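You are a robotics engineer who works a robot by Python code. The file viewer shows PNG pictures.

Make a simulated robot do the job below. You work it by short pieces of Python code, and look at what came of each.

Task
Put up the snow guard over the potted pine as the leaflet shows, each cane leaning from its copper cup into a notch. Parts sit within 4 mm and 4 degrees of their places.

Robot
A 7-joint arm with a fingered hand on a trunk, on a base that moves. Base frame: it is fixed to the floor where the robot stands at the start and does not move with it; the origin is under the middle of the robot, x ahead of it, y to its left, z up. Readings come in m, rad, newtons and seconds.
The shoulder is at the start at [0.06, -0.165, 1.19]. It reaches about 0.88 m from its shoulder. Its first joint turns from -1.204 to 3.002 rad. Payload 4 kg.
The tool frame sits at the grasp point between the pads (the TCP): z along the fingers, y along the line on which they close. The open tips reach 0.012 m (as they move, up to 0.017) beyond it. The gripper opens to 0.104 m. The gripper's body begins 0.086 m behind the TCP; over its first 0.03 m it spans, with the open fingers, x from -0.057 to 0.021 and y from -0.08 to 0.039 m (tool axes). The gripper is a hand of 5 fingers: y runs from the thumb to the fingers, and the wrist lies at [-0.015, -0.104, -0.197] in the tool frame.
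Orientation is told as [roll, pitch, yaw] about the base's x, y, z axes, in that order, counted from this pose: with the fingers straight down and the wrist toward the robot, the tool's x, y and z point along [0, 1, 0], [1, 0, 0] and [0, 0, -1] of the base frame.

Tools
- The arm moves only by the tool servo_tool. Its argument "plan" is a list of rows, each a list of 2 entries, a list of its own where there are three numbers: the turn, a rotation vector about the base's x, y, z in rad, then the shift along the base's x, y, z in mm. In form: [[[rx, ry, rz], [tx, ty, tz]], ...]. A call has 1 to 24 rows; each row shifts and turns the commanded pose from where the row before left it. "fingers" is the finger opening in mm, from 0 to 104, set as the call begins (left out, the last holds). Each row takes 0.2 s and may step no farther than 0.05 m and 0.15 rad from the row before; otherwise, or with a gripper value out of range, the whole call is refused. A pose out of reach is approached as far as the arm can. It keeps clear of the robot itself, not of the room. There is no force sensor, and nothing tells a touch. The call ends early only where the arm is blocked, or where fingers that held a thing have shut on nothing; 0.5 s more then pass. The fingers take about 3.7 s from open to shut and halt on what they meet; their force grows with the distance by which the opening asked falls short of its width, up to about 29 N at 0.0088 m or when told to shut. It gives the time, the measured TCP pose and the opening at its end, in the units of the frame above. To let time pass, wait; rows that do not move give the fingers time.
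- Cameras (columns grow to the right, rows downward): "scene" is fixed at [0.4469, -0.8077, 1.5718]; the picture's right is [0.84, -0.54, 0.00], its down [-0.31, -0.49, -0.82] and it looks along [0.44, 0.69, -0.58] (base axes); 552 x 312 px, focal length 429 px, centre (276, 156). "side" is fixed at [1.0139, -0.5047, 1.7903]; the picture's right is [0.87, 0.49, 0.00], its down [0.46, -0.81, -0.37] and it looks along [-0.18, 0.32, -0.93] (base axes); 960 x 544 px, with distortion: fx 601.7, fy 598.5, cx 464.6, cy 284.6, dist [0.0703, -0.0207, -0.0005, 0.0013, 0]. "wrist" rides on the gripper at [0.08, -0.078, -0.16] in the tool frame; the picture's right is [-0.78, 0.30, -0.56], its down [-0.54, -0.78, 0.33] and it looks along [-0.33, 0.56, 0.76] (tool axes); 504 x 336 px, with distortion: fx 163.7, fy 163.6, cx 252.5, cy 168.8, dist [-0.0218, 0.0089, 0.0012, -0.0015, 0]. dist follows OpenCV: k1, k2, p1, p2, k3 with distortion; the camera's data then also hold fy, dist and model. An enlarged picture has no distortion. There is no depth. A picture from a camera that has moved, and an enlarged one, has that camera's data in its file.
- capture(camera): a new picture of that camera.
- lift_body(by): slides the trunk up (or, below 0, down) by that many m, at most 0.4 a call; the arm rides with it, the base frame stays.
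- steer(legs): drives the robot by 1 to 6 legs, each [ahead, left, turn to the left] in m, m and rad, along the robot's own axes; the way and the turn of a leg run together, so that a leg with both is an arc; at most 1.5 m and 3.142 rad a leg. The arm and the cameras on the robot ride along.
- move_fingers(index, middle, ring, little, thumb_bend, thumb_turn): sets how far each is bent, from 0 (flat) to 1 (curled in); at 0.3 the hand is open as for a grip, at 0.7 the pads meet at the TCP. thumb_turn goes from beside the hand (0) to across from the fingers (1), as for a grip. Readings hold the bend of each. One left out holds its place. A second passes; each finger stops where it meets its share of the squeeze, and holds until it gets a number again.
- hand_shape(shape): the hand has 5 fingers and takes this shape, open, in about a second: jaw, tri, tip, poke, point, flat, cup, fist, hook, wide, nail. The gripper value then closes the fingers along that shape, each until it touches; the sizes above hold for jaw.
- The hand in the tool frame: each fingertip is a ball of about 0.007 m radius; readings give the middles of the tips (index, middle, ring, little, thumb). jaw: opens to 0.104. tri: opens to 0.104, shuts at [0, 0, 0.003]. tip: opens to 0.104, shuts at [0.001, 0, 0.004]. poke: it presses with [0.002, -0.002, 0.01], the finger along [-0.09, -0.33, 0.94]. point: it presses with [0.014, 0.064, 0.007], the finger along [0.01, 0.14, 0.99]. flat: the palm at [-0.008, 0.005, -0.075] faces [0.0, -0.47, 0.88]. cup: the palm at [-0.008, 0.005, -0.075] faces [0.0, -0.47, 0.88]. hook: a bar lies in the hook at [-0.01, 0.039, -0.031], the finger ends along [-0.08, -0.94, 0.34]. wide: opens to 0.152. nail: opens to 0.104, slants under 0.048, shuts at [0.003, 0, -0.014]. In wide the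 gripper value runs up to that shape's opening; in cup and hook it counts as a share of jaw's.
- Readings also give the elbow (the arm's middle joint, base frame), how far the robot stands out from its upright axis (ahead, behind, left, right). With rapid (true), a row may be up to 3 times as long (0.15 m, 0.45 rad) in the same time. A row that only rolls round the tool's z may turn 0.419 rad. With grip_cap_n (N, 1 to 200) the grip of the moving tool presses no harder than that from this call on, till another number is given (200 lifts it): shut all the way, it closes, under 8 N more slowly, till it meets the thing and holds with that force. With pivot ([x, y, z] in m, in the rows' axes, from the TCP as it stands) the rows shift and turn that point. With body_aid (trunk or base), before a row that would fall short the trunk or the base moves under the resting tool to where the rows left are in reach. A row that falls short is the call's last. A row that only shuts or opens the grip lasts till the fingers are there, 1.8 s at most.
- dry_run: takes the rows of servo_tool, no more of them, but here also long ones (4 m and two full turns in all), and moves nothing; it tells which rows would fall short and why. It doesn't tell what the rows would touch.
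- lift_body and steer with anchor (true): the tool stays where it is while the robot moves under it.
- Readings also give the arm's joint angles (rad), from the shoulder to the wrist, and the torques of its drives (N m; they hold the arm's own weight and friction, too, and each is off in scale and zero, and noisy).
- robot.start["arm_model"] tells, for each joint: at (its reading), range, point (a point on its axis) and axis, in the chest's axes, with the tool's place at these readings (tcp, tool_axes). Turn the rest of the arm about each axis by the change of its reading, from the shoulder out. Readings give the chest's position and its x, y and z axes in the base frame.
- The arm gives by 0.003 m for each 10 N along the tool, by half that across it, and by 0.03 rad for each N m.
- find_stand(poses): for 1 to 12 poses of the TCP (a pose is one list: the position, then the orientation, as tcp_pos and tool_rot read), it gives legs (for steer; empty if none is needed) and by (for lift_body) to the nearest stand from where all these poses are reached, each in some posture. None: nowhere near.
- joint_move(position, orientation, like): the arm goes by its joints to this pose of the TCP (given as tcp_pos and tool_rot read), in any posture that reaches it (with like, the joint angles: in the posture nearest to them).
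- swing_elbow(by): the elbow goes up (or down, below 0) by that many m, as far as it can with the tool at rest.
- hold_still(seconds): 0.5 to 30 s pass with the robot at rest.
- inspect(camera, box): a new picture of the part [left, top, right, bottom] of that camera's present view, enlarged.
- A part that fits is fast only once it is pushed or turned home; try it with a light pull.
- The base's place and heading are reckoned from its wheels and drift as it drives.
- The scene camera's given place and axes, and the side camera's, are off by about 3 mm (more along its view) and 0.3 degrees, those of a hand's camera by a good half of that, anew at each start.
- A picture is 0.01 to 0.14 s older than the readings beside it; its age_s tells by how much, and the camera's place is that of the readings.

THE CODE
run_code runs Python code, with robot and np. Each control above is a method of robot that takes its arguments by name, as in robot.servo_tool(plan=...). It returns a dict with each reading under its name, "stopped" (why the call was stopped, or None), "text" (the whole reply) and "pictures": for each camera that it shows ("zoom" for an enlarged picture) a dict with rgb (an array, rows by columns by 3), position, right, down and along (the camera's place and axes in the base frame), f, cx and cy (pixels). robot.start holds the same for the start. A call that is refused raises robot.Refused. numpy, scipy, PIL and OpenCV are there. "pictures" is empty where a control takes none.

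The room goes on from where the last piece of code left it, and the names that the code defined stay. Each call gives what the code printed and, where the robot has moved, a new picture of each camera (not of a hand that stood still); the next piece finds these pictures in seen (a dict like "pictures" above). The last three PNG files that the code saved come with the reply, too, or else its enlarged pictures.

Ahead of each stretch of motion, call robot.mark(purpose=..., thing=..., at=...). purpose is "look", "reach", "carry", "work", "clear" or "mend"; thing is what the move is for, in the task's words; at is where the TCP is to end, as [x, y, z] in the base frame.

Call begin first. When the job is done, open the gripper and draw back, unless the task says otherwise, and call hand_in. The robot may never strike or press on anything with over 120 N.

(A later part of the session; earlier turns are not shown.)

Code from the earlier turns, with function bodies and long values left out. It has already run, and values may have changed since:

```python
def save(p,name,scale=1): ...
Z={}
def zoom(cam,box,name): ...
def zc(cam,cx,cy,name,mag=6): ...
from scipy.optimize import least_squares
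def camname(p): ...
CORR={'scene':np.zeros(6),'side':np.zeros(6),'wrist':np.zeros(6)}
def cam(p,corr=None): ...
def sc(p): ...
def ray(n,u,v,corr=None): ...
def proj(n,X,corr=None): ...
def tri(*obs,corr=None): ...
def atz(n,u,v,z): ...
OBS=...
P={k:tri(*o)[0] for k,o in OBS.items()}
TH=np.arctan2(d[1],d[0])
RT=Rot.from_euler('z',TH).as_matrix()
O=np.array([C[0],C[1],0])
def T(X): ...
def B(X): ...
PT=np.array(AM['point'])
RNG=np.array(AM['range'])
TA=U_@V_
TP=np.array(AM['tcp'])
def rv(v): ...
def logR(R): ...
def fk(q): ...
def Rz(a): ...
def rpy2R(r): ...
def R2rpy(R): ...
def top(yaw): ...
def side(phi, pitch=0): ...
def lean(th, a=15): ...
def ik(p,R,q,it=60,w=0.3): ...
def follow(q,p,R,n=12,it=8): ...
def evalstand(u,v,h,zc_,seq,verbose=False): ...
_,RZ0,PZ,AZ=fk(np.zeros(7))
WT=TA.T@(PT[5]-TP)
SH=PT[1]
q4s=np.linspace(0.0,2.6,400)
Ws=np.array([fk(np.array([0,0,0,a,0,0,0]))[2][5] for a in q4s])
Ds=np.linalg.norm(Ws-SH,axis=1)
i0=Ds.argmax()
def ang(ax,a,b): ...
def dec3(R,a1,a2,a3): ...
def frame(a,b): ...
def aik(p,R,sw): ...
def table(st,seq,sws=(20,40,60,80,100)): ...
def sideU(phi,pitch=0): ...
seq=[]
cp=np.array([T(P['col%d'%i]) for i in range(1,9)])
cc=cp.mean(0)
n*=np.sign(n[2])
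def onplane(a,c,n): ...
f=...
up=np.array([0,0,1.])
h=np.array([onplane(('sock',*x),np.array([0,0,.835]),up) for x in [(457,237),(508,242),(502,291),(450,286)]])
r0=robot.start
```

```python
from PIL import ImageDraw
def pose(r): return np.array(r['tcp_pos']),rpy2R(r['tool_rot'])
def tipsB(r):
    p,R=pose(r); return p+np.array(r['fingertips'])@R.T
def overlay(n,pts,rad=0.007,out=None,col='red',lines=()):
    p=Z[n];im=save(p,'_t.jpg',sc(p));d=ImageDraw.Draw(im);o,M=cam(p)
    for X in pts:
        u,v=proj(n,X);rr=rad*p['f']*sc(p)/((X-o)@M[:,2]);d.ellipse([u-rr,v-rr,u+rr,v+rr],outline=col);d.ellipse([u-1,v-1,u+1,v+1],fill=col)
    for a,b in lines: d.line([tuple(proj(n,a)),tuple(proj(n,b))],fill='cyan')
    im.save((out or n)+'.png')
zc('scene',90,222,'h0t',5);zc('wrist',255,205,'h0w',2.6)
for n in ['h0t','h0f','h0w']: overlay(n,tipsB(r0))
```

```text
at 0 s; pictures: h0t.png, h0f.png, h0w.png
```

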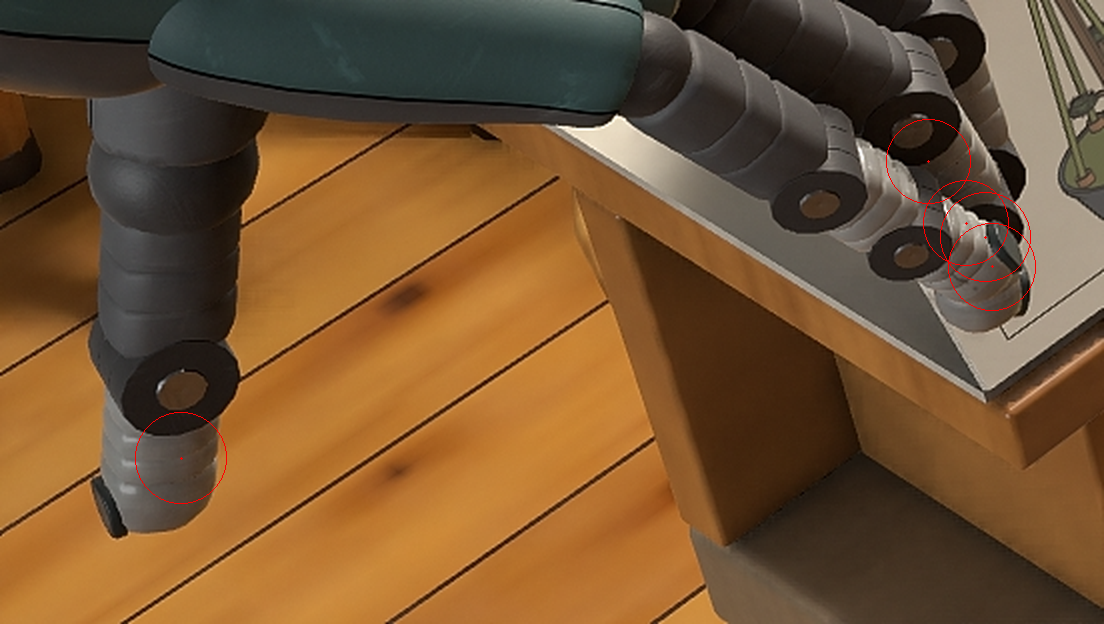

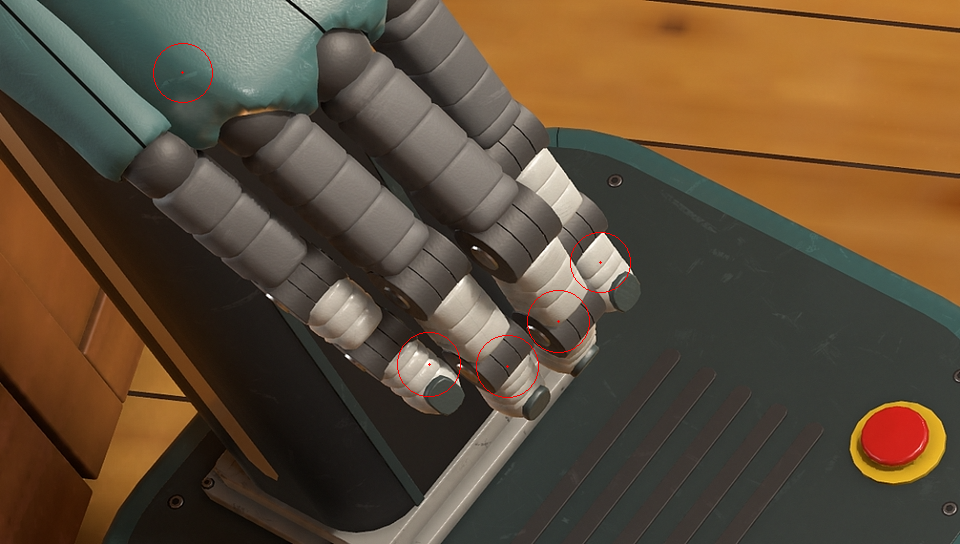

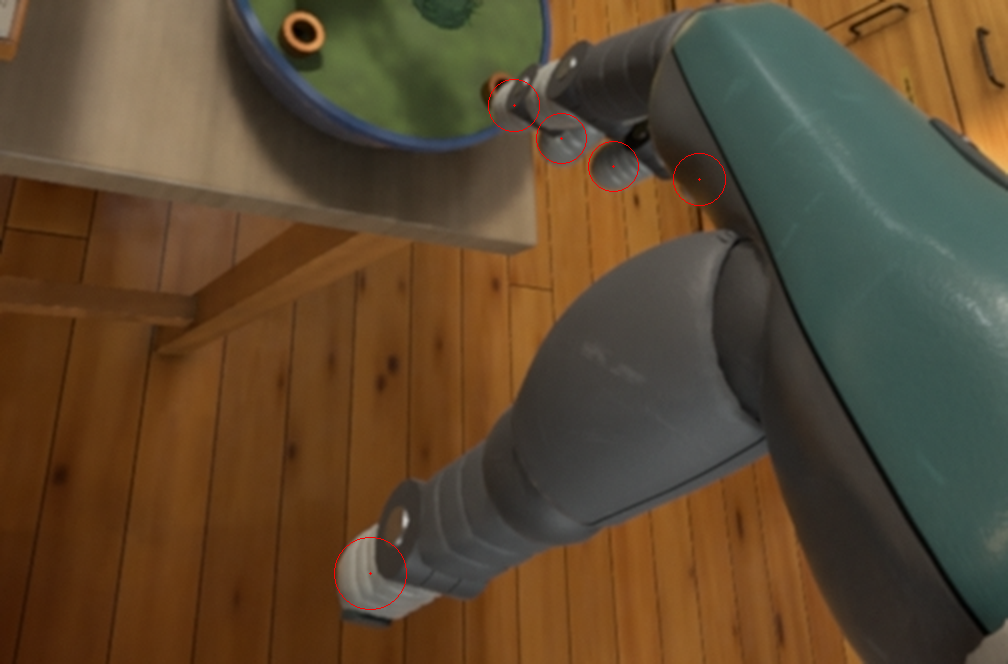

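```python
HOBS=[(r0,{'s1':[('h0s',581,100),('h0d',420.5,180.5)],'s2':[('h0s',620,207),('h0d',339.5,266)],'s3':[('h0s',850,160),('h0d',559,294)],'s4':[('h0s',893,266),('h0d',481,379.5)],
 'r1':[('h0s',493,129),('h0d',260,198)],'r2':[('h0s',369,379),('h0d',158,277)]})]
p,R=pose(r0)
for k,o in HOBS[0][1].items():
    X,e=tri(*o);print(k,(X-p)@R,e)
def leg(a,b):
    th=np.radians(b[2]-a[2]);d=(Rz(a[2]).T@np.array([b[0]-a[0],b[1]-a[1],0]))
    d=rv([0,0,-th/2])@d*((th/2)/np.sin(th/2) if abs(th)>1e-6 else 1);return [float(d[0]),float(d[1]),float(th)]
def baseT(r):
    x,y,h=r['robot x, y, heading'];t=T([x,y,0]);return (t[0],t[1],np.degrees(h-TH))
robot.mark(purpose='reach',thing='pole',at=list(B([0.257,0.13,1.12])))
r=robot.lift_body(by=0.16);print(r['stopped'])
l=leg(baseT(r),(-0.53,0.05,-5));print(l)
r=robot.steer(legs=[l]);print(r['text']);print(baseT(r))
```

```text
s1 [-0.0021 -0.027  -0.1299] 3.2975141181756653
s2 [-0.0266 -0.0269 -0.1299] 3.2718197003453993
s3 [-0.0019 -0.0023 -0.1113] 3.402381927840845
s4 [-0.0263 -0.0024 -0.1111] 3.513605533262389
r1 [-0.0281 -0.0358 -0.1452] 3.2860378886142882
r2 [-0.0468 -0.055  -0.1311] 3.3031849563296083
None
[0.200725567338126, -0.41645070773865445, 0.302876354120921]
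time: 6.4
tcp_pos: [0.7781, -0.4573, 1.2534]
tool_rot: [0.004, 0.003, 0.3]
grip_width: 0.1037
shape: jaw
bend: [0.3, 0.3, 0.3, 0.3, 0.3, 0.97]
fingertips: [[0.0062, 0.0581, 0.0029], [-0.0112, 0.0589, 0.0036], [-0.028, 0.0587, -0.0001], [-0.0428, 0.0567, -0.0193], [0.0001, -0.0592, 0.0025]]
joint angles: [1.038, 1.11, -0.562, 2.225, -1.984, 1.728, -2.306]
joint torques: [11.33, 4.95, 7.69, -0.32, -0.56, -0.36, 0.15]
elbow: [0.5971, -0.7583, 1.2813]
trunk travel left (down, up): [-0.844, 0.066]
robot x, y, heading: [0.261, -0.377, 0.305]
stands out: [0.545, 0.24, 0.24, 0.549]
chest position: [0.2647, -0.3801, 1.3492]
chest axes: [[0.9548, 0.2971, -0.002], [-0.2971, 0.9548, 0.0036], [0.003, -0.0028, 1.0]]
(np.float64(-0.5266480988013755), np.float64(0.055648739054060814), np.float64(-5.107507172000755))
at 6 s; pictures: scene, wrist, side
```

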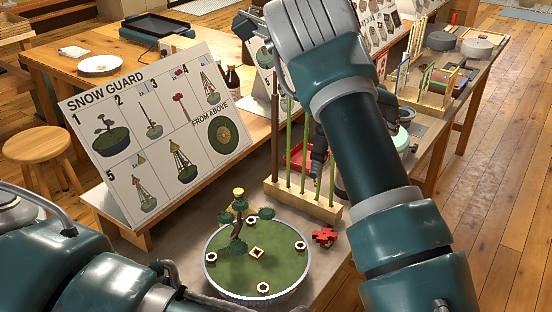

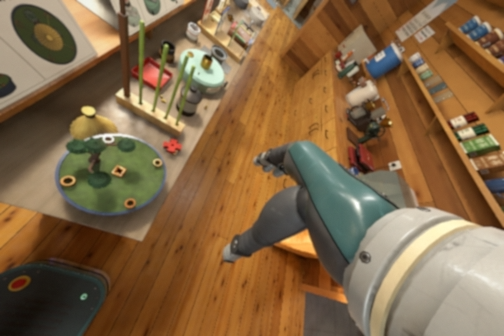

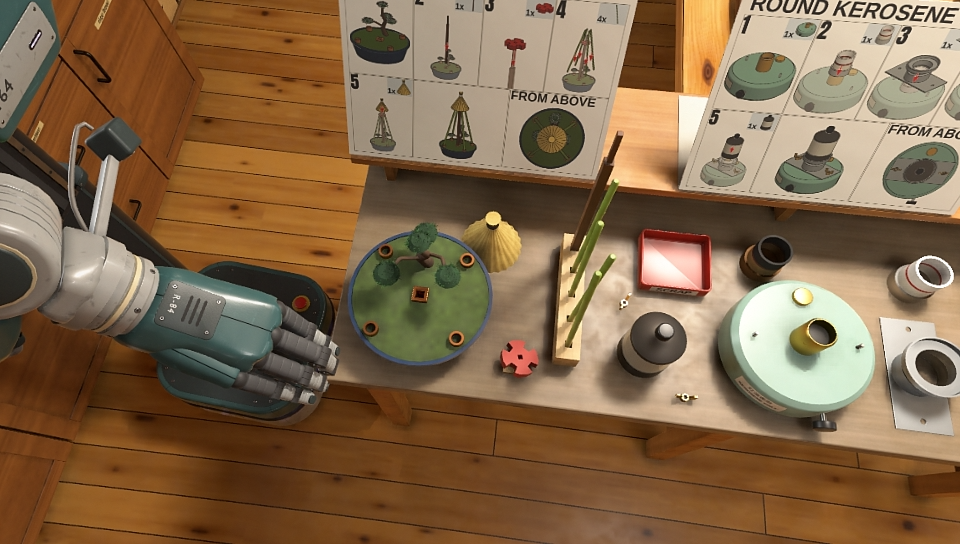

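```python
r1=r
zoom('wrist',[0,0,504,336],'w1');save(Z['w1'],'w1.png',2)
zc('wrist',122,165,'w1p',3.6);zc('side',190,310,'h1d',6)
```

```text
at 6 s; pictures: w1.png, w1p.png, h1d.png
```

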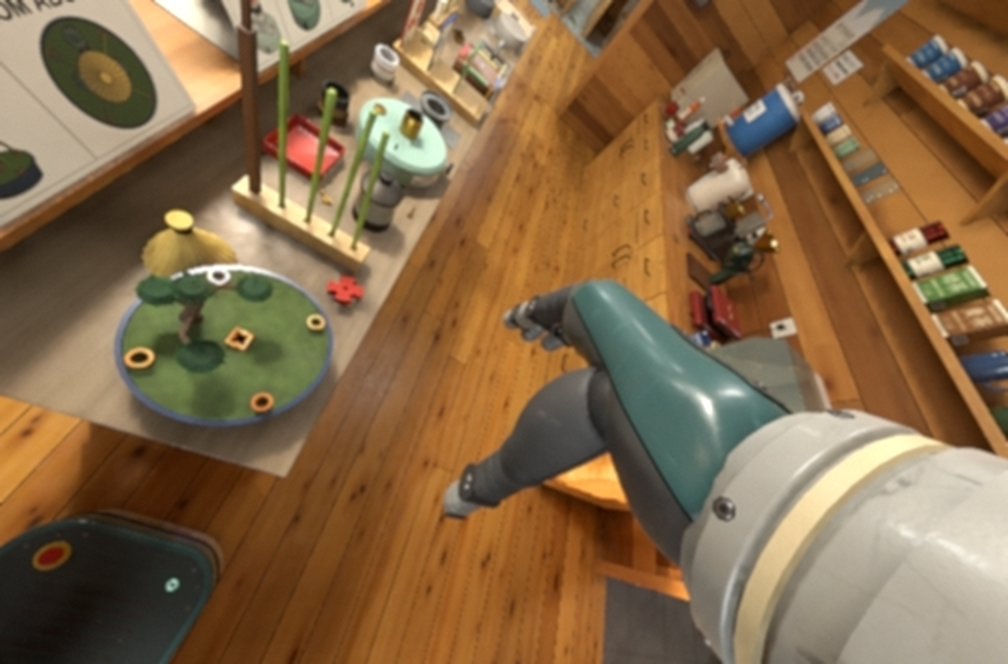

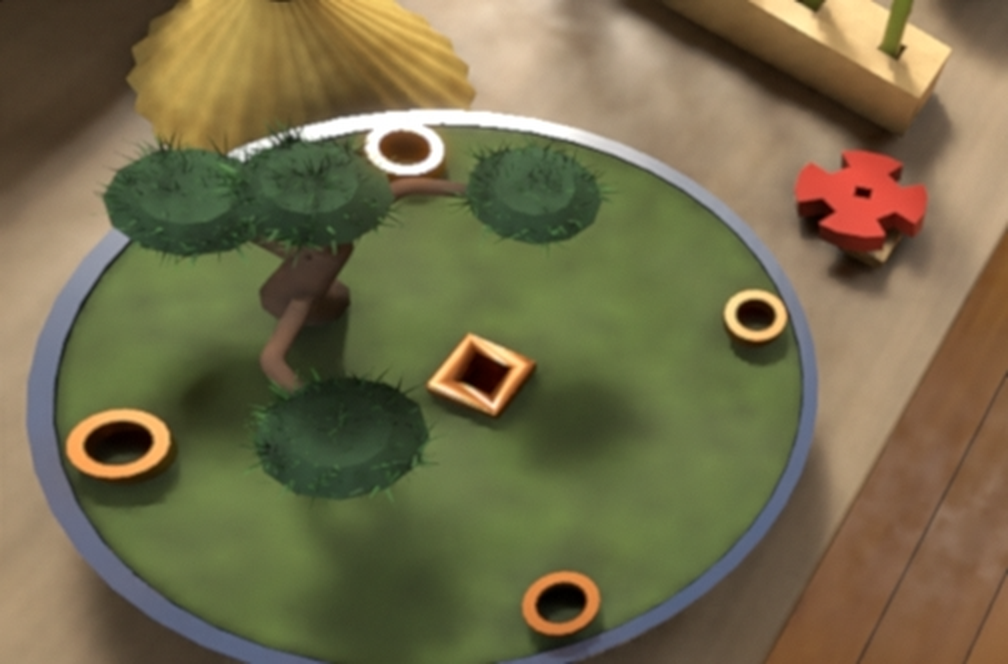

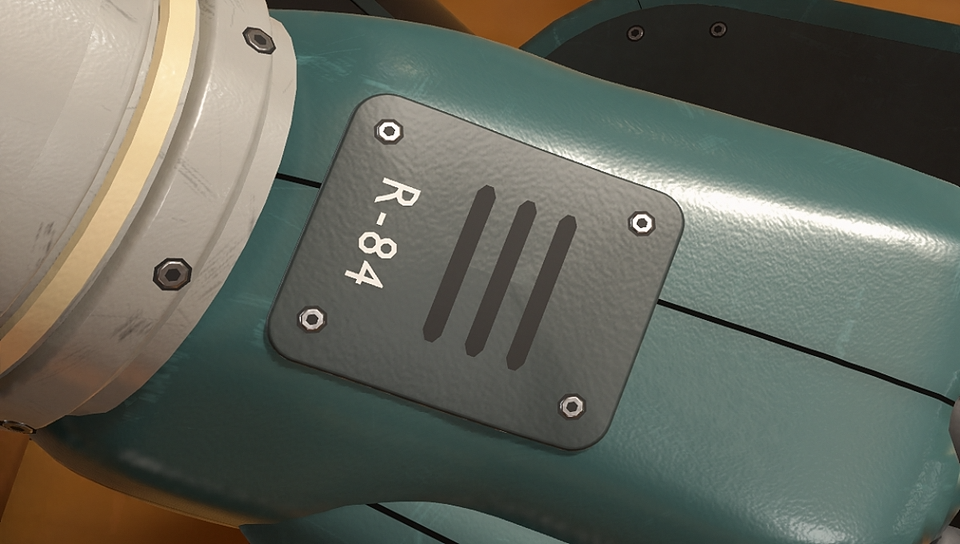

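```python
for a in [('w1',542,485,0),('w1',605,578,0),('w1',603,660,0),('w1',578,280,0)]: print(a,T(atz(*a)))
def simleg(a,l,n=8):
    x,y,h=a;h=np.radians(h);out=[]
    for i in range(n*20):
        hm=h+l[2]/(n*40);x+=(np.cos(hm)*l[0]-np.sin(hm)*l[1])/(n*20);y+=(np.sin(hm)*l[0]+np.cos(hm)*l[1])/(n*20);h+=l[2]/(n*20)
        if i%20==19: out.append((x,y,np.degrees(h)))
    return out
wp=[baseT(r),(-0.53,-0.2,10),(0.0,-0.52,90)]
for a,b in zip(wp,wp[1:]):
    for s in simleg(a,leg(a,b),5):
        c=np.array([s[0],s[1],0]);print(np.round(s,2),'hand',(c+Rz(s[2])@[0.47,-0.227,1.25]).round(2),'elbow',(c+Rz(s[2])@[0.21,-0.55,1.28]).round(2),'corner in robot',(Rz(s[2]).T@([-0.148,-0.15,0]-c)).round(2))
```

```text
('w1', 542, 485, 0) [ 0.1182 -1.2943 -0.    ]
('w1', 605, 578, 0) [-0.2083 -1.8059  0.    ]
('w1', 603, 660, 0) [-0.5281 -1.8182  0.    ]
('w1', 578, 280, 0) [ 1.6142 -1.3478  0.    ]
[-0.53  0.   -2.09] hand [-0.07 -0.24  1.25] elbow [-0.34 -0.55  1.28] corner in robot [ 0.39 -0.14  0.  ]
[-0.54 -0.05  0.94] hand [-0.06 -0.27  1.25] elbow [-0.32 -0.59  1.28] corner in robot [ 0.39 -0.11  0.  ]
[-0.54 -0.1   3.96] hand [-0.05 -0.29  1.25] elbow [-0.29 -0.63  1.28] corner in robot [ 0.38 -0.08  0.  ]
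[-0.53 -0.15  6.98] hand [-0.04 -0.32  1.25] elbow [-0.26 -0.67  1.28] corner in robot [ 0.38 -0.05  0.  ]
[-0.53 -0.2  10.  ] hand [-0.03 -0.34  1.25] elbow [-0.23 -0.71  1.28] corner in robot [ 0.38 -0.02  0.  ]
[-0.47 -0.32 26.  ] hand [ 0.05 -0.32  1.25] elbow [-0.04 -0.72  1.28] corner in robot [0.36 0.01 0.  ]
[-0.38 -0.42 42.  ] hand [ 0.12 -0.27  1.25] elbow [ 0.15 -0.69  1.28] corner in robot [0.35 0.04 0.  ]
[-0.26 -0.49 58.  ] hand [ 0.18 -0.21  1.25] elbow [ 0.31 -0.6   1.28] corner in robot [0.35 0.08 0.  ]
[-0.13 -0.52 74.  ] hand [ 0.21 -0.13  1.25] elbow [ 0.45 -0.47  1.28] corner in robot [0.35 0.12 0.  ]
[ 0.   -0.52 90.  ] hand [ 0.23 -0.05  1.25] elbow [ 0.55 -0.31  1.28] corner in robot [0.37 0.15 0.  ]
at 6 s; pictures: none, as the robot has not moved
```

```python
wp=[baseT(r),(-0.535,-0.24,6),(0.0,-0.52,90)]
r=robot.steer(legs=[leg(a,b) for a,b in zip(wp,wp[1:])]);print(r['stopped'],baseT(r))
r=robot.hand_shape(shape='tri');print(r['text']);r2=r
```

```text
None (np.float64(-0.0015692586047410975), np.float64(-0.5166725095273256), np.float64(88.28461343432343))
time: 14.5
tcp_pos: [1.0147, -0.1864, 1.2542]
tool_rot: [0.002, 0.003, 1.935]
grip_width: 0.1022
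shape: tri
bend: [0.31, 0.3, 0.93, 0.93, 0.3, 0.97]
fingertips: [[0.0092, 0.058, 0.0038], [-0.0086, 0.059, 0.0043], [-0.0248, -0.0064, -0.052], [-0.0362, -0.0096, -0.0574], [0.0001, -0.0592, 0.0025]]
joint angles: [1.038, 1.11, -0.564, 2.227, -1.986, 1.73, -2.304]
joint torques: [11.51, 5.03, 7.76, -0.68, -0.52, -0.39, 0.07]
elbow: [1.3283, -0.3468, 1.2811]
trunk travel left (down, up): [-0.844, 0.066]
robot x, y, heading: [0.9656, -0.7039, 1.935]
stands out: [0.545, 0.24, 0.24, 0.548]
chest position: [0.9693, -0.7022, 1.3498]
chest axes: [[-0.3566, 0.9343, -0.0019], [-0.9342, -0.3566, 0.0033], [0.0024, 0.0029, 1.0]]
at 14 s; pictures: scene, wrist, side
```

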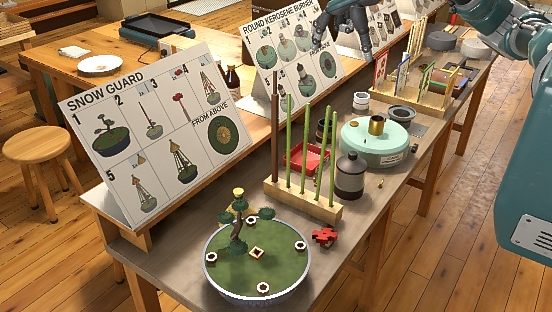

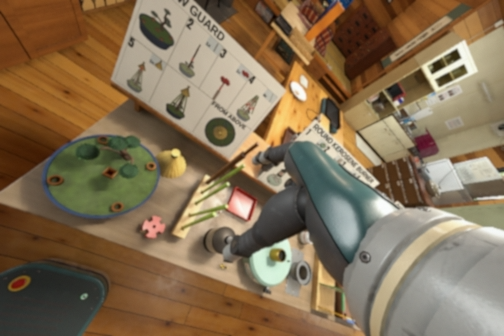

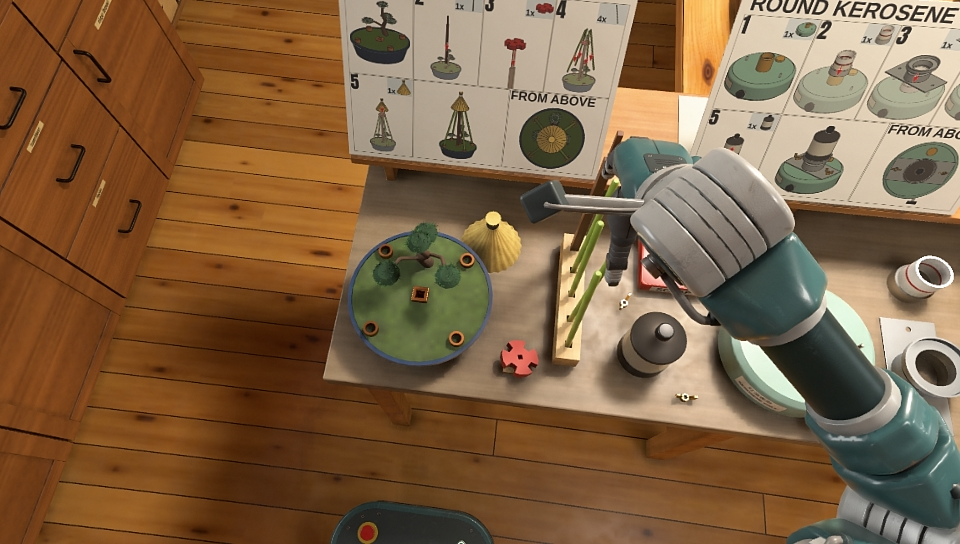

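```python
zc('wrist',115,185,'w2p',3.2);zc('wrist',205,190,'w2r',3.0);zc('wrist',250,205,'w2t',2.6)
overlay('w2t',tipsB(r2))
```

```text
at 14 s; pictures: w2p.png, w2r.png, w2t.png
```

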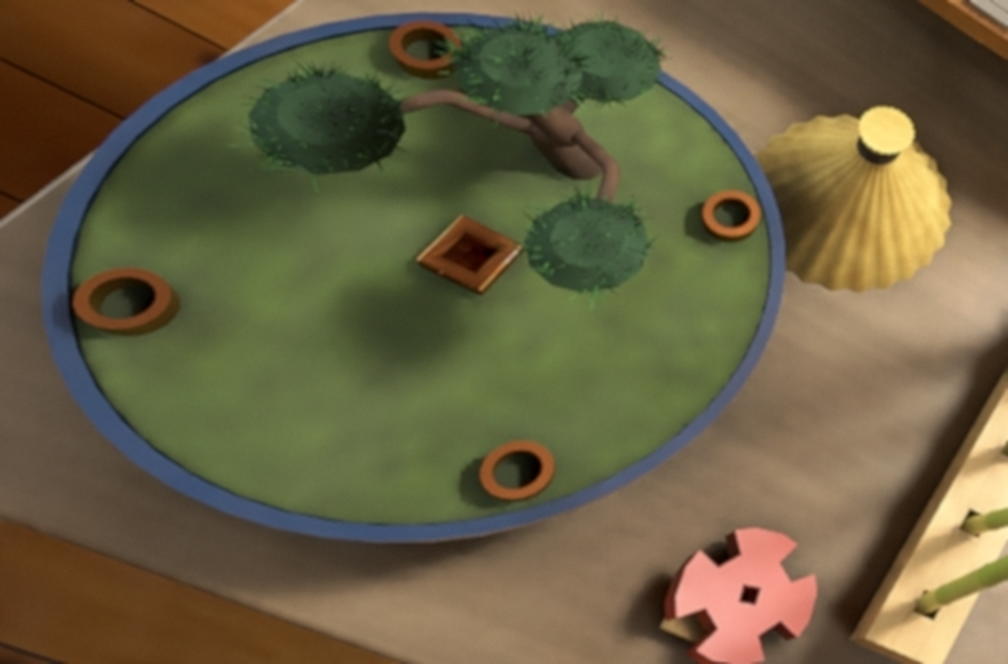

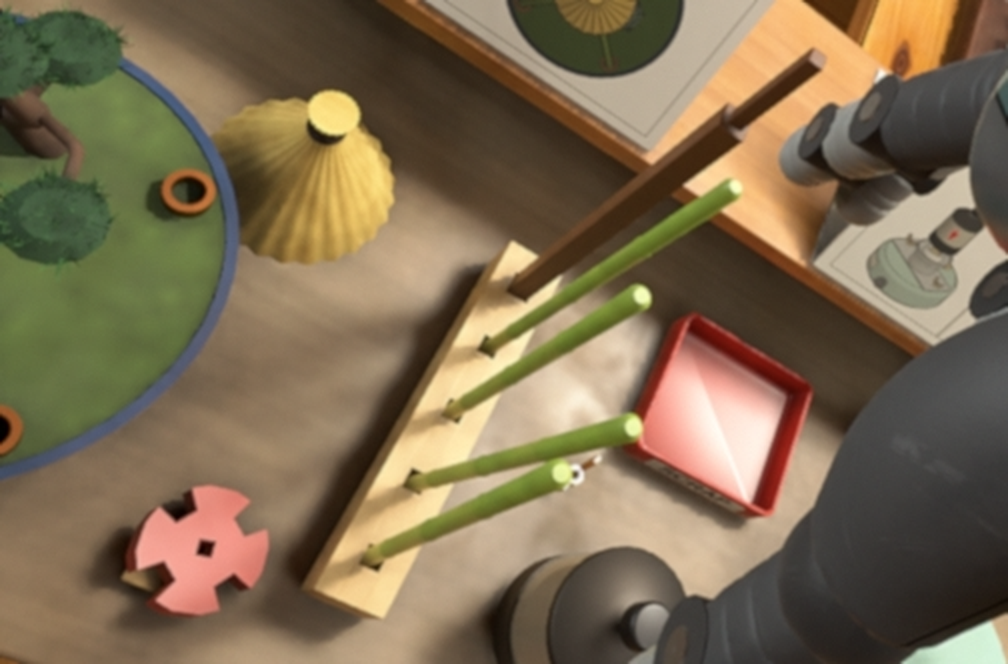

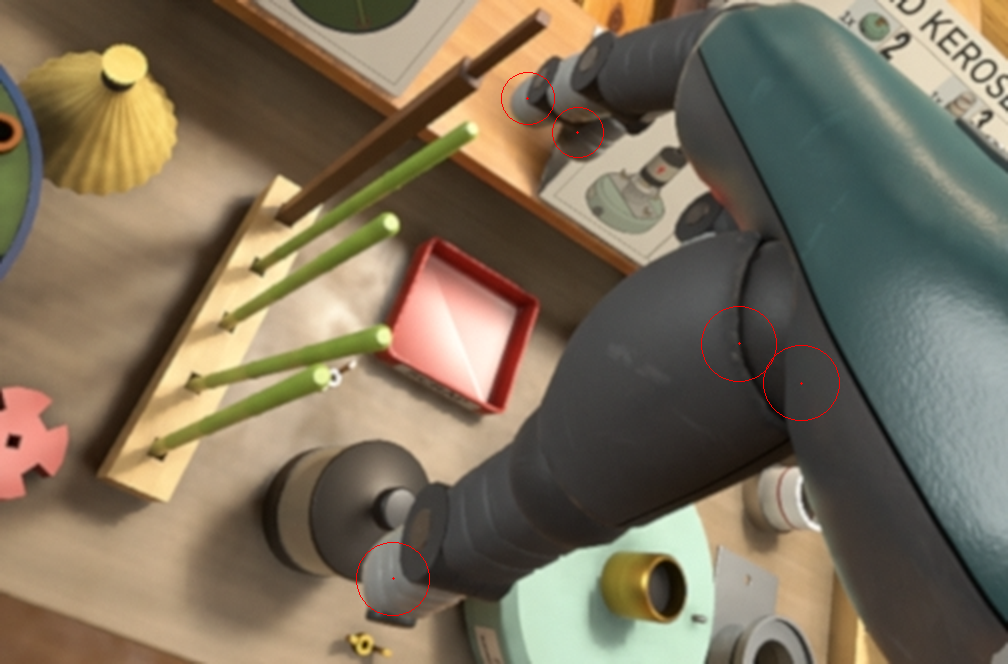

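```python
zc('scene',345,30,'h2s',4.5);zc('side',640,180,'h2d',6);zc('side',640,260,'h2e',6)
for n in ['h2s','h2d','h2e']: overlay(n,tipsB(r2))
```

```text
at 14 s; pictures: h2s.png, h2d.png, h2e.png
```

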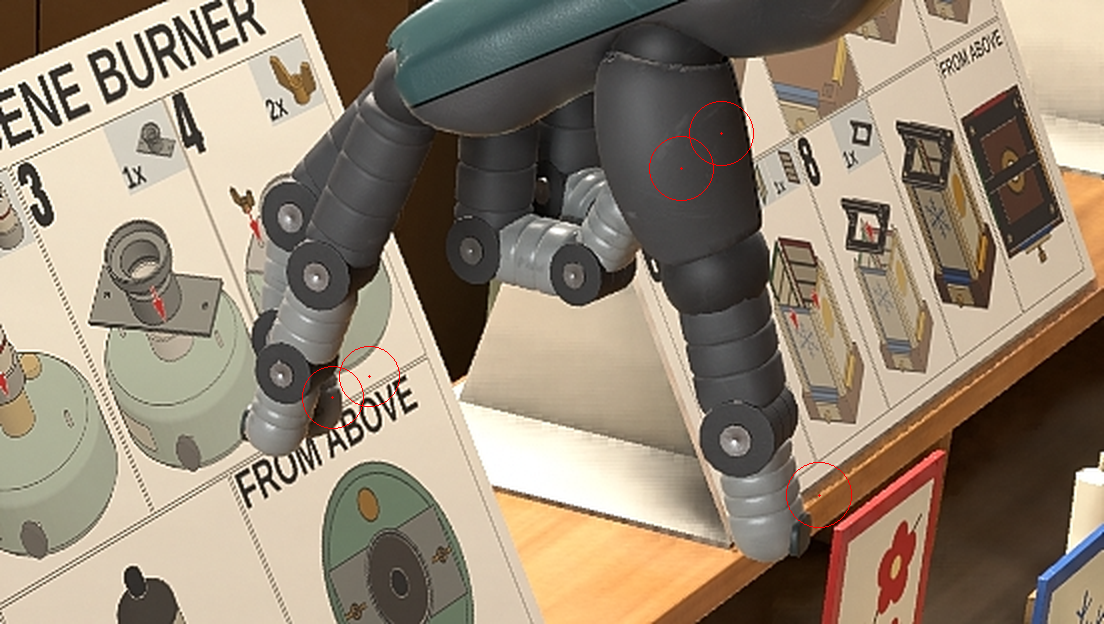

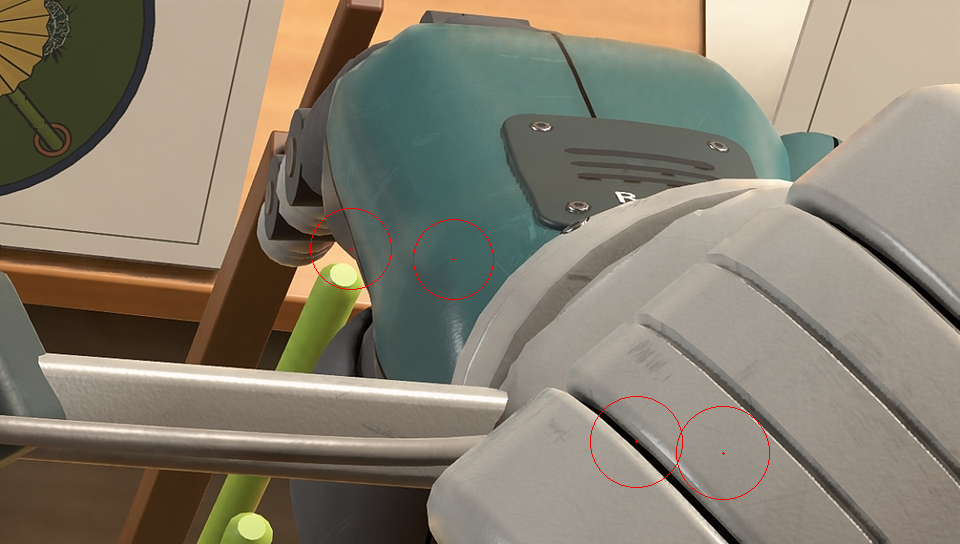

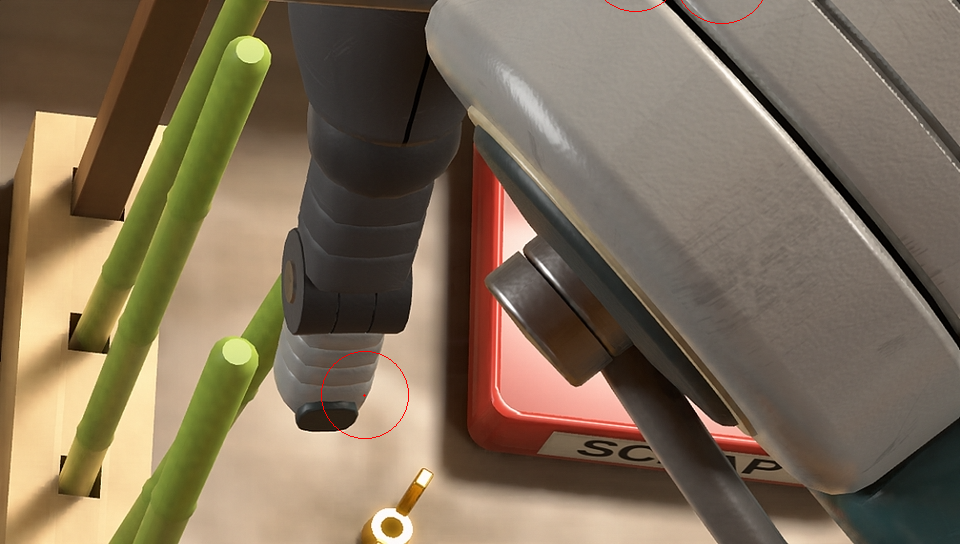

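```python
RD=[dict(r=r0,stand=0,pics=['wfull','h0w']),dict(r=r1,stand=1,pics=['w1','w1p']),dict(r=r2,stand=2,pics=['w2p','w2r','w2t'])]
W_OBS={'cupNE':[('w1p',404.5,148),('w2p',731,214),('w2r',188,191)],'cupNW':[('w1p',119,444),('h0w',303,33)],'cupSW':[('w1p',561,603),('w2p',122,300)],'cupSE':[('w1p',755.5,315.5),('w2p',516,470.5)],
'colh':[('w1p',862.5,192),('w2p',750,594.5),('w2r',206,548.5)],'captop':[('w2p',886.5,130),('w2r',334,113)],'poletop':[('w2r',817,59)],
'cane1':[('w2r',736,188)],'cane2':[('w2r',642,296)],'cane3':[('w2r',633,428)],'cane4':[('w2r',562,475)],'rack1':[('w2r',305,588),('w1p',921,95)],'rack2':[('w2r',382,617),('w1p',951,49)],'rack3':[('w2r',513,239)]}
for k,v in W_OBS.items(): OBS[k]=OBS[k][:2]+v
FEAT=[(0,k,o) for k,v in HOBS[0][1].items() for o in v]
FEAT+=[(1,'s1',('h1d',388.5,131.5)),(1,'s2',('h1d',312.5,319)),(1,'s3',('h1d',642,223)),(1,'s4',('h1d',572,407)),(1,'r1',('h1d',172,274)),
 (2,'s1',('h2d',578,206)),(2,'s3',('h2d',541,126)),(2,'s4',('h2d',718,146)),
 (2,'tj',('h2s',733,440)),(2,'tj',('h2e',289,283)),(2,'tj',('w2t',421,529)),(0,'tj',('h0w',398,525)),
 (2,'ij',('h2s',316,276)),(2,'ij',('h2d',291,157)),(2,'ij',('w2t',590,61))]
TIPO=[(0,4,('h0t',160,485)),(2,4,('h2s',762,527)),(2,0,('h2s',276,428)),(2,4,('h2e',325,380)),(2,0,('h2d',299,228)),(2,0,('w2t',535,101)),(2,4,('w2t',397,581)),(2,1,('w2t',583,134))]
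def Dmat(d):  # drift: reading -> world, about the table origin
    R=rv([0,0,d[2]]);return R,O+np.array([d[0],d[1],0])-R@O
def bundle(verbose=True):
    global CORR,DR,P,FP
    pk=list(OBS);fk_=sorted({f[1] for f in FEAT});ns=max(d['stand'] for d in RD)+1
    owner={n:i for i,d in enumerate(RD) for n in d['pics']}
    def unpack(x):
        c={'scene':x[0:6],'side':x[6:12],'wrist':x[12:18]};i=18
        dr=x[i:i+3*ns].reshape(-1,3);i+=3*ns;nz=x[i:i+6*len(RD)].reshape(-1,6);i+=6*len(RD)
        pp=x[i:i+3*len(pk)].reshape(-1,3);i+=3*len(pk);return c,dr,nz,dict(zip(pk,pp)),dict(zip(fk_,x[i:].reshape(-1,3)))
    PS=[pose(d['r']) for d in RD]
    def res(x,lab=None):
        c,dr,nz,pp,fp=unpack(x);out=[];G=[]
        for d,(p,R),z in zip(RD,PS,nz):
            A,t=Dmat(dr[d['stand']]);N=rv(z[3:]);G.append((A@N,A@(p+z[:3]-N@p)+t))
        cache={}
        def pj(o,X,sig,name):
            n=o[0];p=Z[n]
            if n not in cache:
                oo,M=cam0(p,c)
                if n in owner: A,t=G[owner[n]];oo=A@oo+t;M=A@M
                cache[n]=(oo,M,sc(p))
            oo,M,s=cache[n];q=(X-oo)@M;e=np.array([(q[0]/q[2]*p['f']+p['cx'])*s-o[1],(q[1]/q[2]*p['f']+p['cy'])*s-o[2]])
            if lab is not None: lab.append((name,n,e.round(1)))
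            out.extend(e/sig)
        for k in pk:
            for o in OBS[k]: pj(o,pp[k],1.5,k)
        for i,k,o in FEAT: A,t=G[i];pj(o,A@(PS[i][0]+PS[i][1]@fp[k])+t,1.5,k)
        for i,j,o in TIPO: A,t=G[i];pj(o,A@(PS[i][0]+PS[i][1]@np.array(RD[i]['r']['fingertips'][j]))+t,4,'tip%d'%j)
        for k,s in (('scene',1),('side',1),('wrist',.6)): out.extend(c[k]/(np.array([.004]*3+[.005]*3)*s))
        out.extend((dr/np.array([[.003,.003,.003]]+[[.02,.02,.03]]*(ns-1))).ravel());out.extend((nz/np.array([.0007]*3+[.002]*3)).ravel())
        zs=np.array([pp[k][2] for k in ['cupNE','cupNW','cupSW','cupSE']]);out.extend((zs-zs.mean())/.0002)
        zs=np.array([pp[k][2] for k in ['rack1','rack2','rack3']]);out.extend((zs-zs.mean())/.0002)
        return np.array(out)
    x0=np.r_[np.zeros(18+3*ns+6*len(RD)),np.concatenate([P[k] for k in pk]),np.concatenate([FP.get(k,np.array([0,0,-.05])) for k in fk_])]
    s=least_squares(res,x0,x_scale=0.001,loss='soft_l1',f_scale=2)
    CORR,DR,nz,P,FP=unpack(s.x);lab=[];res(s.x,lab)
    if verbose:
        print('cost',s.cost,'\n',CORR,'\ndrift',DR,'\nnoise',nz*1000);print([l for l in lab if np.abs(l[2]).max()>3])
    return nz
cam0=cam;FP={}
def cam(p,corr=None):
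    o,M=cam0(p,corr)
    if camname(p)=='wrist': A,t=Dmat(DR[-1]);return A@o+t,A@M
    return o,M
bundle()
for k in P: print(k,T(P[k]))
print(FP)
```

```text
cost 32.6397232250867 
 {'scene': array([ 0.0033,  0.0005,  0.0013,  0.0013, -0.0021,  0.0011]), 'side': array([-0.0032,  0.0021, -0.0014,  0.0003,  0.0022, -0.0023]), 'wrist': array([-0.0017, -0.0014, -0.0017,  0.0002,  0.0019, -0.0017])} 
drift [[ 0.0003 -0.0014 -0.0006]
 [-0.003  -0.0005  0.0038]
 [-0.0115 -0.0055  0.0253]] 
noise [[ 0.0138 -0.0718  0.2546 -0.1266 -0.2994 -0.4403]
 [-0.0036 -0.0006 -0.4879 -1.5607  0.0314  0.0236]
 [-0.0137 -0.0064  0.2163  1.0198  0.6827  0.1121]]
[('rack1', 'w2r', array([7.8, 1. ])), ('rack1', 'w1p', array([-2.3,  3.4])), ('tip4', 'h0t', array([ 3.5, -0.4])), ('tip4', 'h2s', array([ 6.3, -3.2])), ('tip4', 'h2e', array([-3.1, -4.4])), ('tip0', 'h2d', array([-6.3,  1.6])), ('tip0', 'w2t', array([-2.4,  3.6])), ('tip4', 'w2t', array([4.3, 0.5])), ('tip1', 'w2t', array([-1.2,  3.9]))]
sock_a [-0.0141  0.0103  0.8487]
sock_b [0.012  0.0108 0.8481]
sock_c [ 0.0124 -0.014   0.8473]
sock_d [-0.014  -0.0145  0.8483]
cupNE [0.0697 0.0683 0.8527]
cupNW [-0.0714  0.0689  0.8527]
cupSW [-0.0719 -0.0721  0.8526]
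cupSE [ 0.0689 -0.0727  0.8527]
colh [ 0.1772 -0.0779  0.803 ]
col1 [ 0.1995 -0.057   0.7921]
col2 [ 0.2074 -0.0869  0.7979]
col3 [ 0.1989 -0.1016  0.8041]
col4 [ 0.1704 -0.1084  0.8121]
col5 [ 0.1544 -0.099   0.814 ]
col6 [ 0.1466 -0.0695  0.8081]
col7 [ 0.1549 -0.0546  0.8027]
col8 [ 0.1836 -0.048   0.794 ]
rack1 [ 0.2325 -0.078   0.8264]
rack2 [ 0.2724 -0.0779  0.8264]
rack3 [0.2336 0.1517 0.8264]
rack1b [ 0.2332 -0.0776  0.7815]
rack2b [ 0.2727 -0.0778  0.7811]
poletop [0.2532 0.1256 1.1585]
cane1 [0.2619 0.0911 1.1051]
cane3 [ 0.2613 -0.0184  1.105 ]
cane4 [ 0.2444 -0.0435  1.105 ]
cane2 [0.2447 0.0267 1.1047]
captop [0.1059 0.1343 0.887 ]
{'ij': array([ 0.0176,  0.0454, -0.0358]), 'r1': array([-0.0263, -0.0335, -0.1489]), 'r2': array([-0.0449, -0.0526, -0.1347]), 's1': array([-0.0007, -0.0247, -0.1338]), 's2': array([-0.0248, -0.0246, -0.1337]), 's3': array([-0.0006, -0.0001, -0.1155]), 's4': array([-0.0248, -0.0001, -0.1152]), 'tj': array([ 0.01  , -0.0529, -0.0178])}
at 14 s; pictures: none, as the robot has not moved
```

```python
OP=O.copy()
def Dmat(d):
    R=rv([0,0,d[2]]);return R,OP+np.array([d[0],d[1],0])-R@OP
def reframe():
    global O,TH,RT
    C=np.mean([P[k] for k in ['cupNE','cupNW','cupSW','cupSE']],0)
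    d=(P['cupNE']-P['cupNW']+P['cupSE']-P['cupSW']);e=(P['cupNE']-P['cupSE']+P['cupNW']-P['cupSW']);TH=(np.arctan2(d[1],d[0])+np.arctan2(-e[0],e[1]))/2
    RT=rv([0,0,TH]);O=np.array([C[0],C[1],0])
reframe()
def poseT(r):
    p,R=pose(r);A,t=Dmat(DR[-1]);return T(A@p+t),RT.T@A@R
def toRead(p,R=np.eye(3)):
    A,t=Dmat(DR[-1]);return A.T@(B(p)-t),A.T@RT@R
from scipy.spatial.transform import Slerp
from scipy.ndimage import gaussian_filter1d
CMD=pose(r2);LAST=r2
def cmdT():
    A,t=Dmat(DR[-1]);return T(A@CMD[0]+t),RT.T@A@CMD[1]
def mkpath(wps,v=0.2,w=0.65,acc=0.45,blend=0.04,start=None):
    """wps: (p,R[,vmax of the leg into it]) in the table frame -> poses every 0.2 s, corners rounded"""
    s0=start or cmdT();ps=[np.array(s0[0])]+[np.array(x[0],float) for x in wps];Rs=[s0[1]]+[x[1] for x in wps];vs=[x[2] if len(x)>2 else v for x in wps]
    k=v/w;L=[max(np.linalg.norm(b-a),k*np.linalg.norm(logR(Rb@Ra.T)),1e-6) for a,b,Ra,Rb in zip(ps,ps[1:],Rs,Rs[1:])];S=np.r_[0,np.cumsum(L)]
    ss=np.linspace(0,S[-1],600)
    def ramp(i):   # rounded max(0,s-S[i])
        b=0 if i in (0,len(S)-1) else min(blend,L[i-1]*.5,L[i]*.5);x=ss-S[i]
        return np.maximum(x,0) if b==0 else np.where(np.abs(x)<b,(x+b)**2/(4*b),np.maximum(x,0))
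    F=np.array([(ramp(i)-ramp(i+1))/L[i] for i in range(len(L))])
    vm=np.array(vs)[np.clip(np.searchsorted(S,ss)-1,0,len(L)-1)].astype(float);vm[0]=vm[-1]=0;ds=ss[1]
    for i in range(1,600): vm[i]=min(vm[i],np.sqrt(vm[i-1]**2+2*acc*ds))
    for i in range(598,-1,-1): vm[i]=min(vm[i],np.sqrt(vm[i+1]**2+2*acc*ds))
    tt=np.r_[0,np.cumsum(2*ds/(vm[1:]+vm[:-1]))];n=max(1,int(np.ceil(tt[-1]/0.2)));out=[]
    for t in np.linspace(0,tt[-1],n+1)[1:]:
        p=ps[0].copy();R=Rs[0]
        for i in range(len(L)):
            f=np.interp(t,tt,F[i]);p=p+f*(ps[i+1]-ps[i]);R=rv(f*logR(Rs[i+1]@Rs[i].T))@R
        out.append((p,R))
    return out
def rows(path,frm=None):
    p,R=frm or CMD;out=[]
    for a in path:
        q,Q=toRead(*a);out.append([logR(Q@R.T).tolist(),((q-p)*1000).tolist()]);p,R=q,Q
    return out
def report(r):
    p,R=poseT(r);c,C_=cmdT()
    print('t',r['time'],'stopped',r['stopped'],'tcp',p,'err mm',((p-c)*1000).round(1),'deg',np.degrees(logR(R@C_.T)).round(2),'grip',r['grip_width'],'\n q',r['joint angles'],'tq',r['joint torques'],'trunk',r['trunk travel left (down, up)'],'\n tips',r['fingertips'])
def run(path,**kw):
    global CMD,LAST
    for i in range(0,len(path),24):
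        part=path[i:i+24];r=robot.servo_tool(plan=rows(part),**kw);LAST=r;CMD=toRead(*part[-1])
        if r['stopped']:
            print(r['text']);report(r);CMD=pose(r);raise RuntimeError('stopped')
    report(r);return r
def grip(mm,n=1,**kw): return run([cmdT()]*n,fingers=mm,**kw)
def dry(path): print(robot.dry_run(plan=rows(path))['text'].split('fingertips')[0])
def mark(purpose,thing,p): robot.mark(purpose=purpose,thing=thing,at=[float(x) for x in toRead(np.array(p,float))[0]])
for k in P: print(k,T(P[k]))
sh=T(tri(('top1',506,220),('tops',302,305))[0]);print('shoulder',sh)
pt=T(P['poletop']);G=np.array([sh[0],sh[1],sh[2]-0.004])
dry([(G+[0,0,0.1],top(0)),(G,top(0)),(G+[0,0,0.06],top(0)),([0.15,0,G[2]+0.1],top(45)),([0,-0.04,G[2]+0.1],top(90)),([0,0,G[2]+0.02],top(90))])
table((*baseT(r2),1.35),[('a',(G+[0,0,0.1],top(0))),('b',(G,top(0)))],sws=(60,70,80,90,100))
```

```text
sock_a [-0.0129  0.0122  0.8487]
sock_b [0.0131 0.0127 0.8481]
sock_c [ 0.0136 -0.0121  0.8473]
sock_d [-0.0127 -0.0127  0.8483]
cupNE [0.0705 0.0705 0.8527]
cupNW [-0.0705  0.0705  0.8527]
cupSW [-0.0704 -0.0705  0.8526]
cupSE [ 0.0704 -0.0705  0.8527]
colh [ 0.1788 -0.0752  0.803 ]
col1 [ 0.2009 -0.0542  0.7921]
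col2 [ 0.209  -0.0841  0.7979]
col3 [ 0.2006 -0.0988  0.8041]
col4 [ 0.1721 -0.1057  0.8121]
col5 [ 0.1561 -0.0964  0.814 ]
col6 [ 0.1481 -0.067   0.8081]
col7 [ 0.1563 -0.052   0.8027]
col8 [ 0.185  -0.0453  0.794 ]
rack1 [ 0.234  -0.075   0.8264]
rack2 [ 0.2739 -0.0748  0.8264]
rack3 [0.234  0.1547 0.8264]
rack1b [ 0.2347 -0.0747  0.7815]
rack2b [ 0.2742 -0.0747  0.7811]
poletop [0.2538 0.1286 1.1585]
cane1 [0.2626 0.0941 1.1051]
cane3 [ 0.2625 -0.0153  1.105 ]
cane4 [ 0.2458 -0.0405  1.105 ]
cane2 [0.2458 0.0297 1.1047]
captop [0.1065 0.1366 0.887 ]
shoulder [0.2539 0.129  1.096 ]
every row is in reach

a        -0.17 -0.11 -0.05  0.03  0.12 [ 1.1 -1.9  1.9 -1.0] | -0.17 -0.11 -0.05  0.03  0.12 [ 1.1  1.2 -1.9  2.1] | 
b        -0.03  0.02  0.08  0.16  0.24 [ 1.1 -2.0  1.8 -1.0] | -0.03  0.02  0.08  0.16  0.24 [ 1.1  1.1 -1.8  2.2] |
at 14 s; pictures: scene, wrist, side
```

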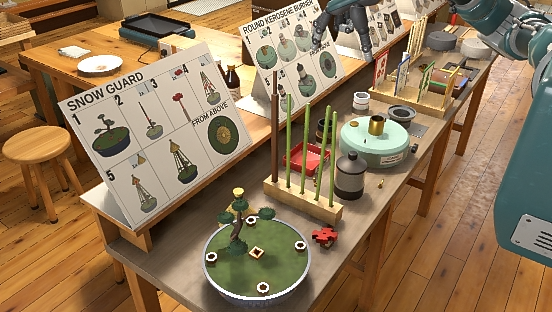

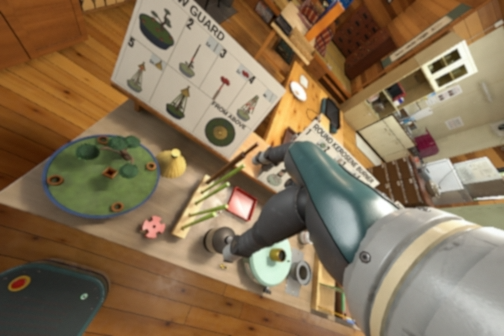

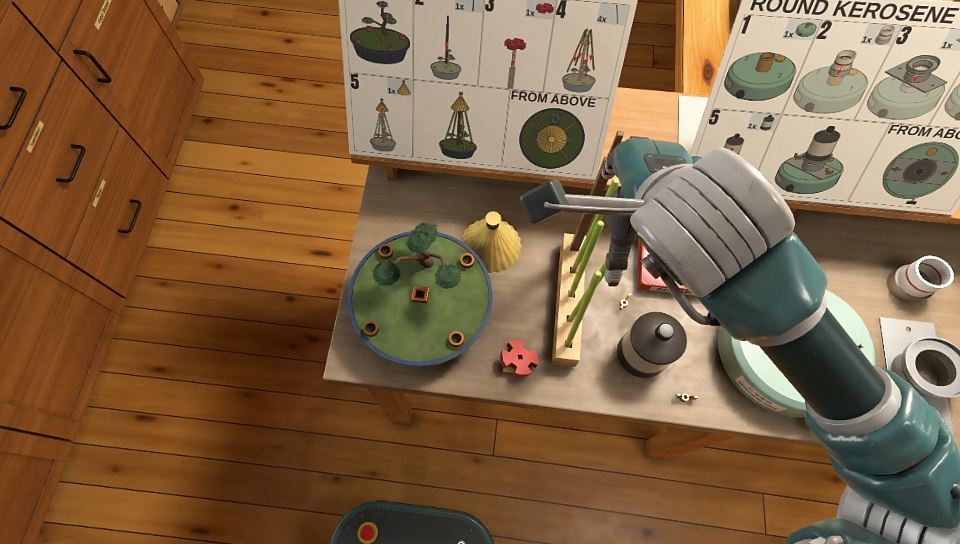

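```python
mark('reach','pole',G)
r=run(mkpath([(G+[0,-0.01,0.115],top(4)),(G+[0,0,0.085],top(0),0.08)]),fingers=36);r3=r
def look(n,camera,X,mag=6,tips=None):
    p=seen_(camera);o,M=cam(p);q=(B(X)-o)@M;x,y=q[0]/q[2],q[1]/q[2]
    k=p.get('dist',np.zeros(5));r2_=x*x+y*y;g=1+k[0]*r2_+k[1]*r2_**2
    zc(camera,x*g*p['f']+p['cx'],y*g*p['f']+p['cy'],n,mag)
    if tips is not None:
        a,R=poseT(tips);overlay(n,B(a+np.array(tips['fingertips'])[[0,1,4]]@R.T))
def seen_(c): return robot.start['pictures'][c] if c!='wrist' else robot.capture(camera='wrist')['pictures']['wrist']
X=G+[0,0,0.08]
look('p3s','scene',X,6,r);look('p3d','side',X,6,r);look('p3w','wrist',X,4,r)
```

```text
t 18.7 stopped None tcp [0.2518 0.1267 1.1754] err mm [-2.1 -2.4 -1.6] deg [-0.11 -0.29  0.04] grip 0.0354 
 q [1.663, 0.536, -1.658, 1.196, -2.025, 1.943, -1.018] tq [19.97, 0.53, 8.01, -0.78, -0.53, 0.38, 0.15] trunk [-0.844, 0.066] 
 tips [[0.0088, 0.0248, 0.0036], [-0.0083, 0.0255, 0.0035], [-0.0248, -0.0074, -0.0553], [-0.0358, -0.0082, -0.0607], [-0.0004, -0.0267, 0.0025]]
at 19 s; pictures: scene, wrist, side, p3s.png, p3d.png, p3w.png
```

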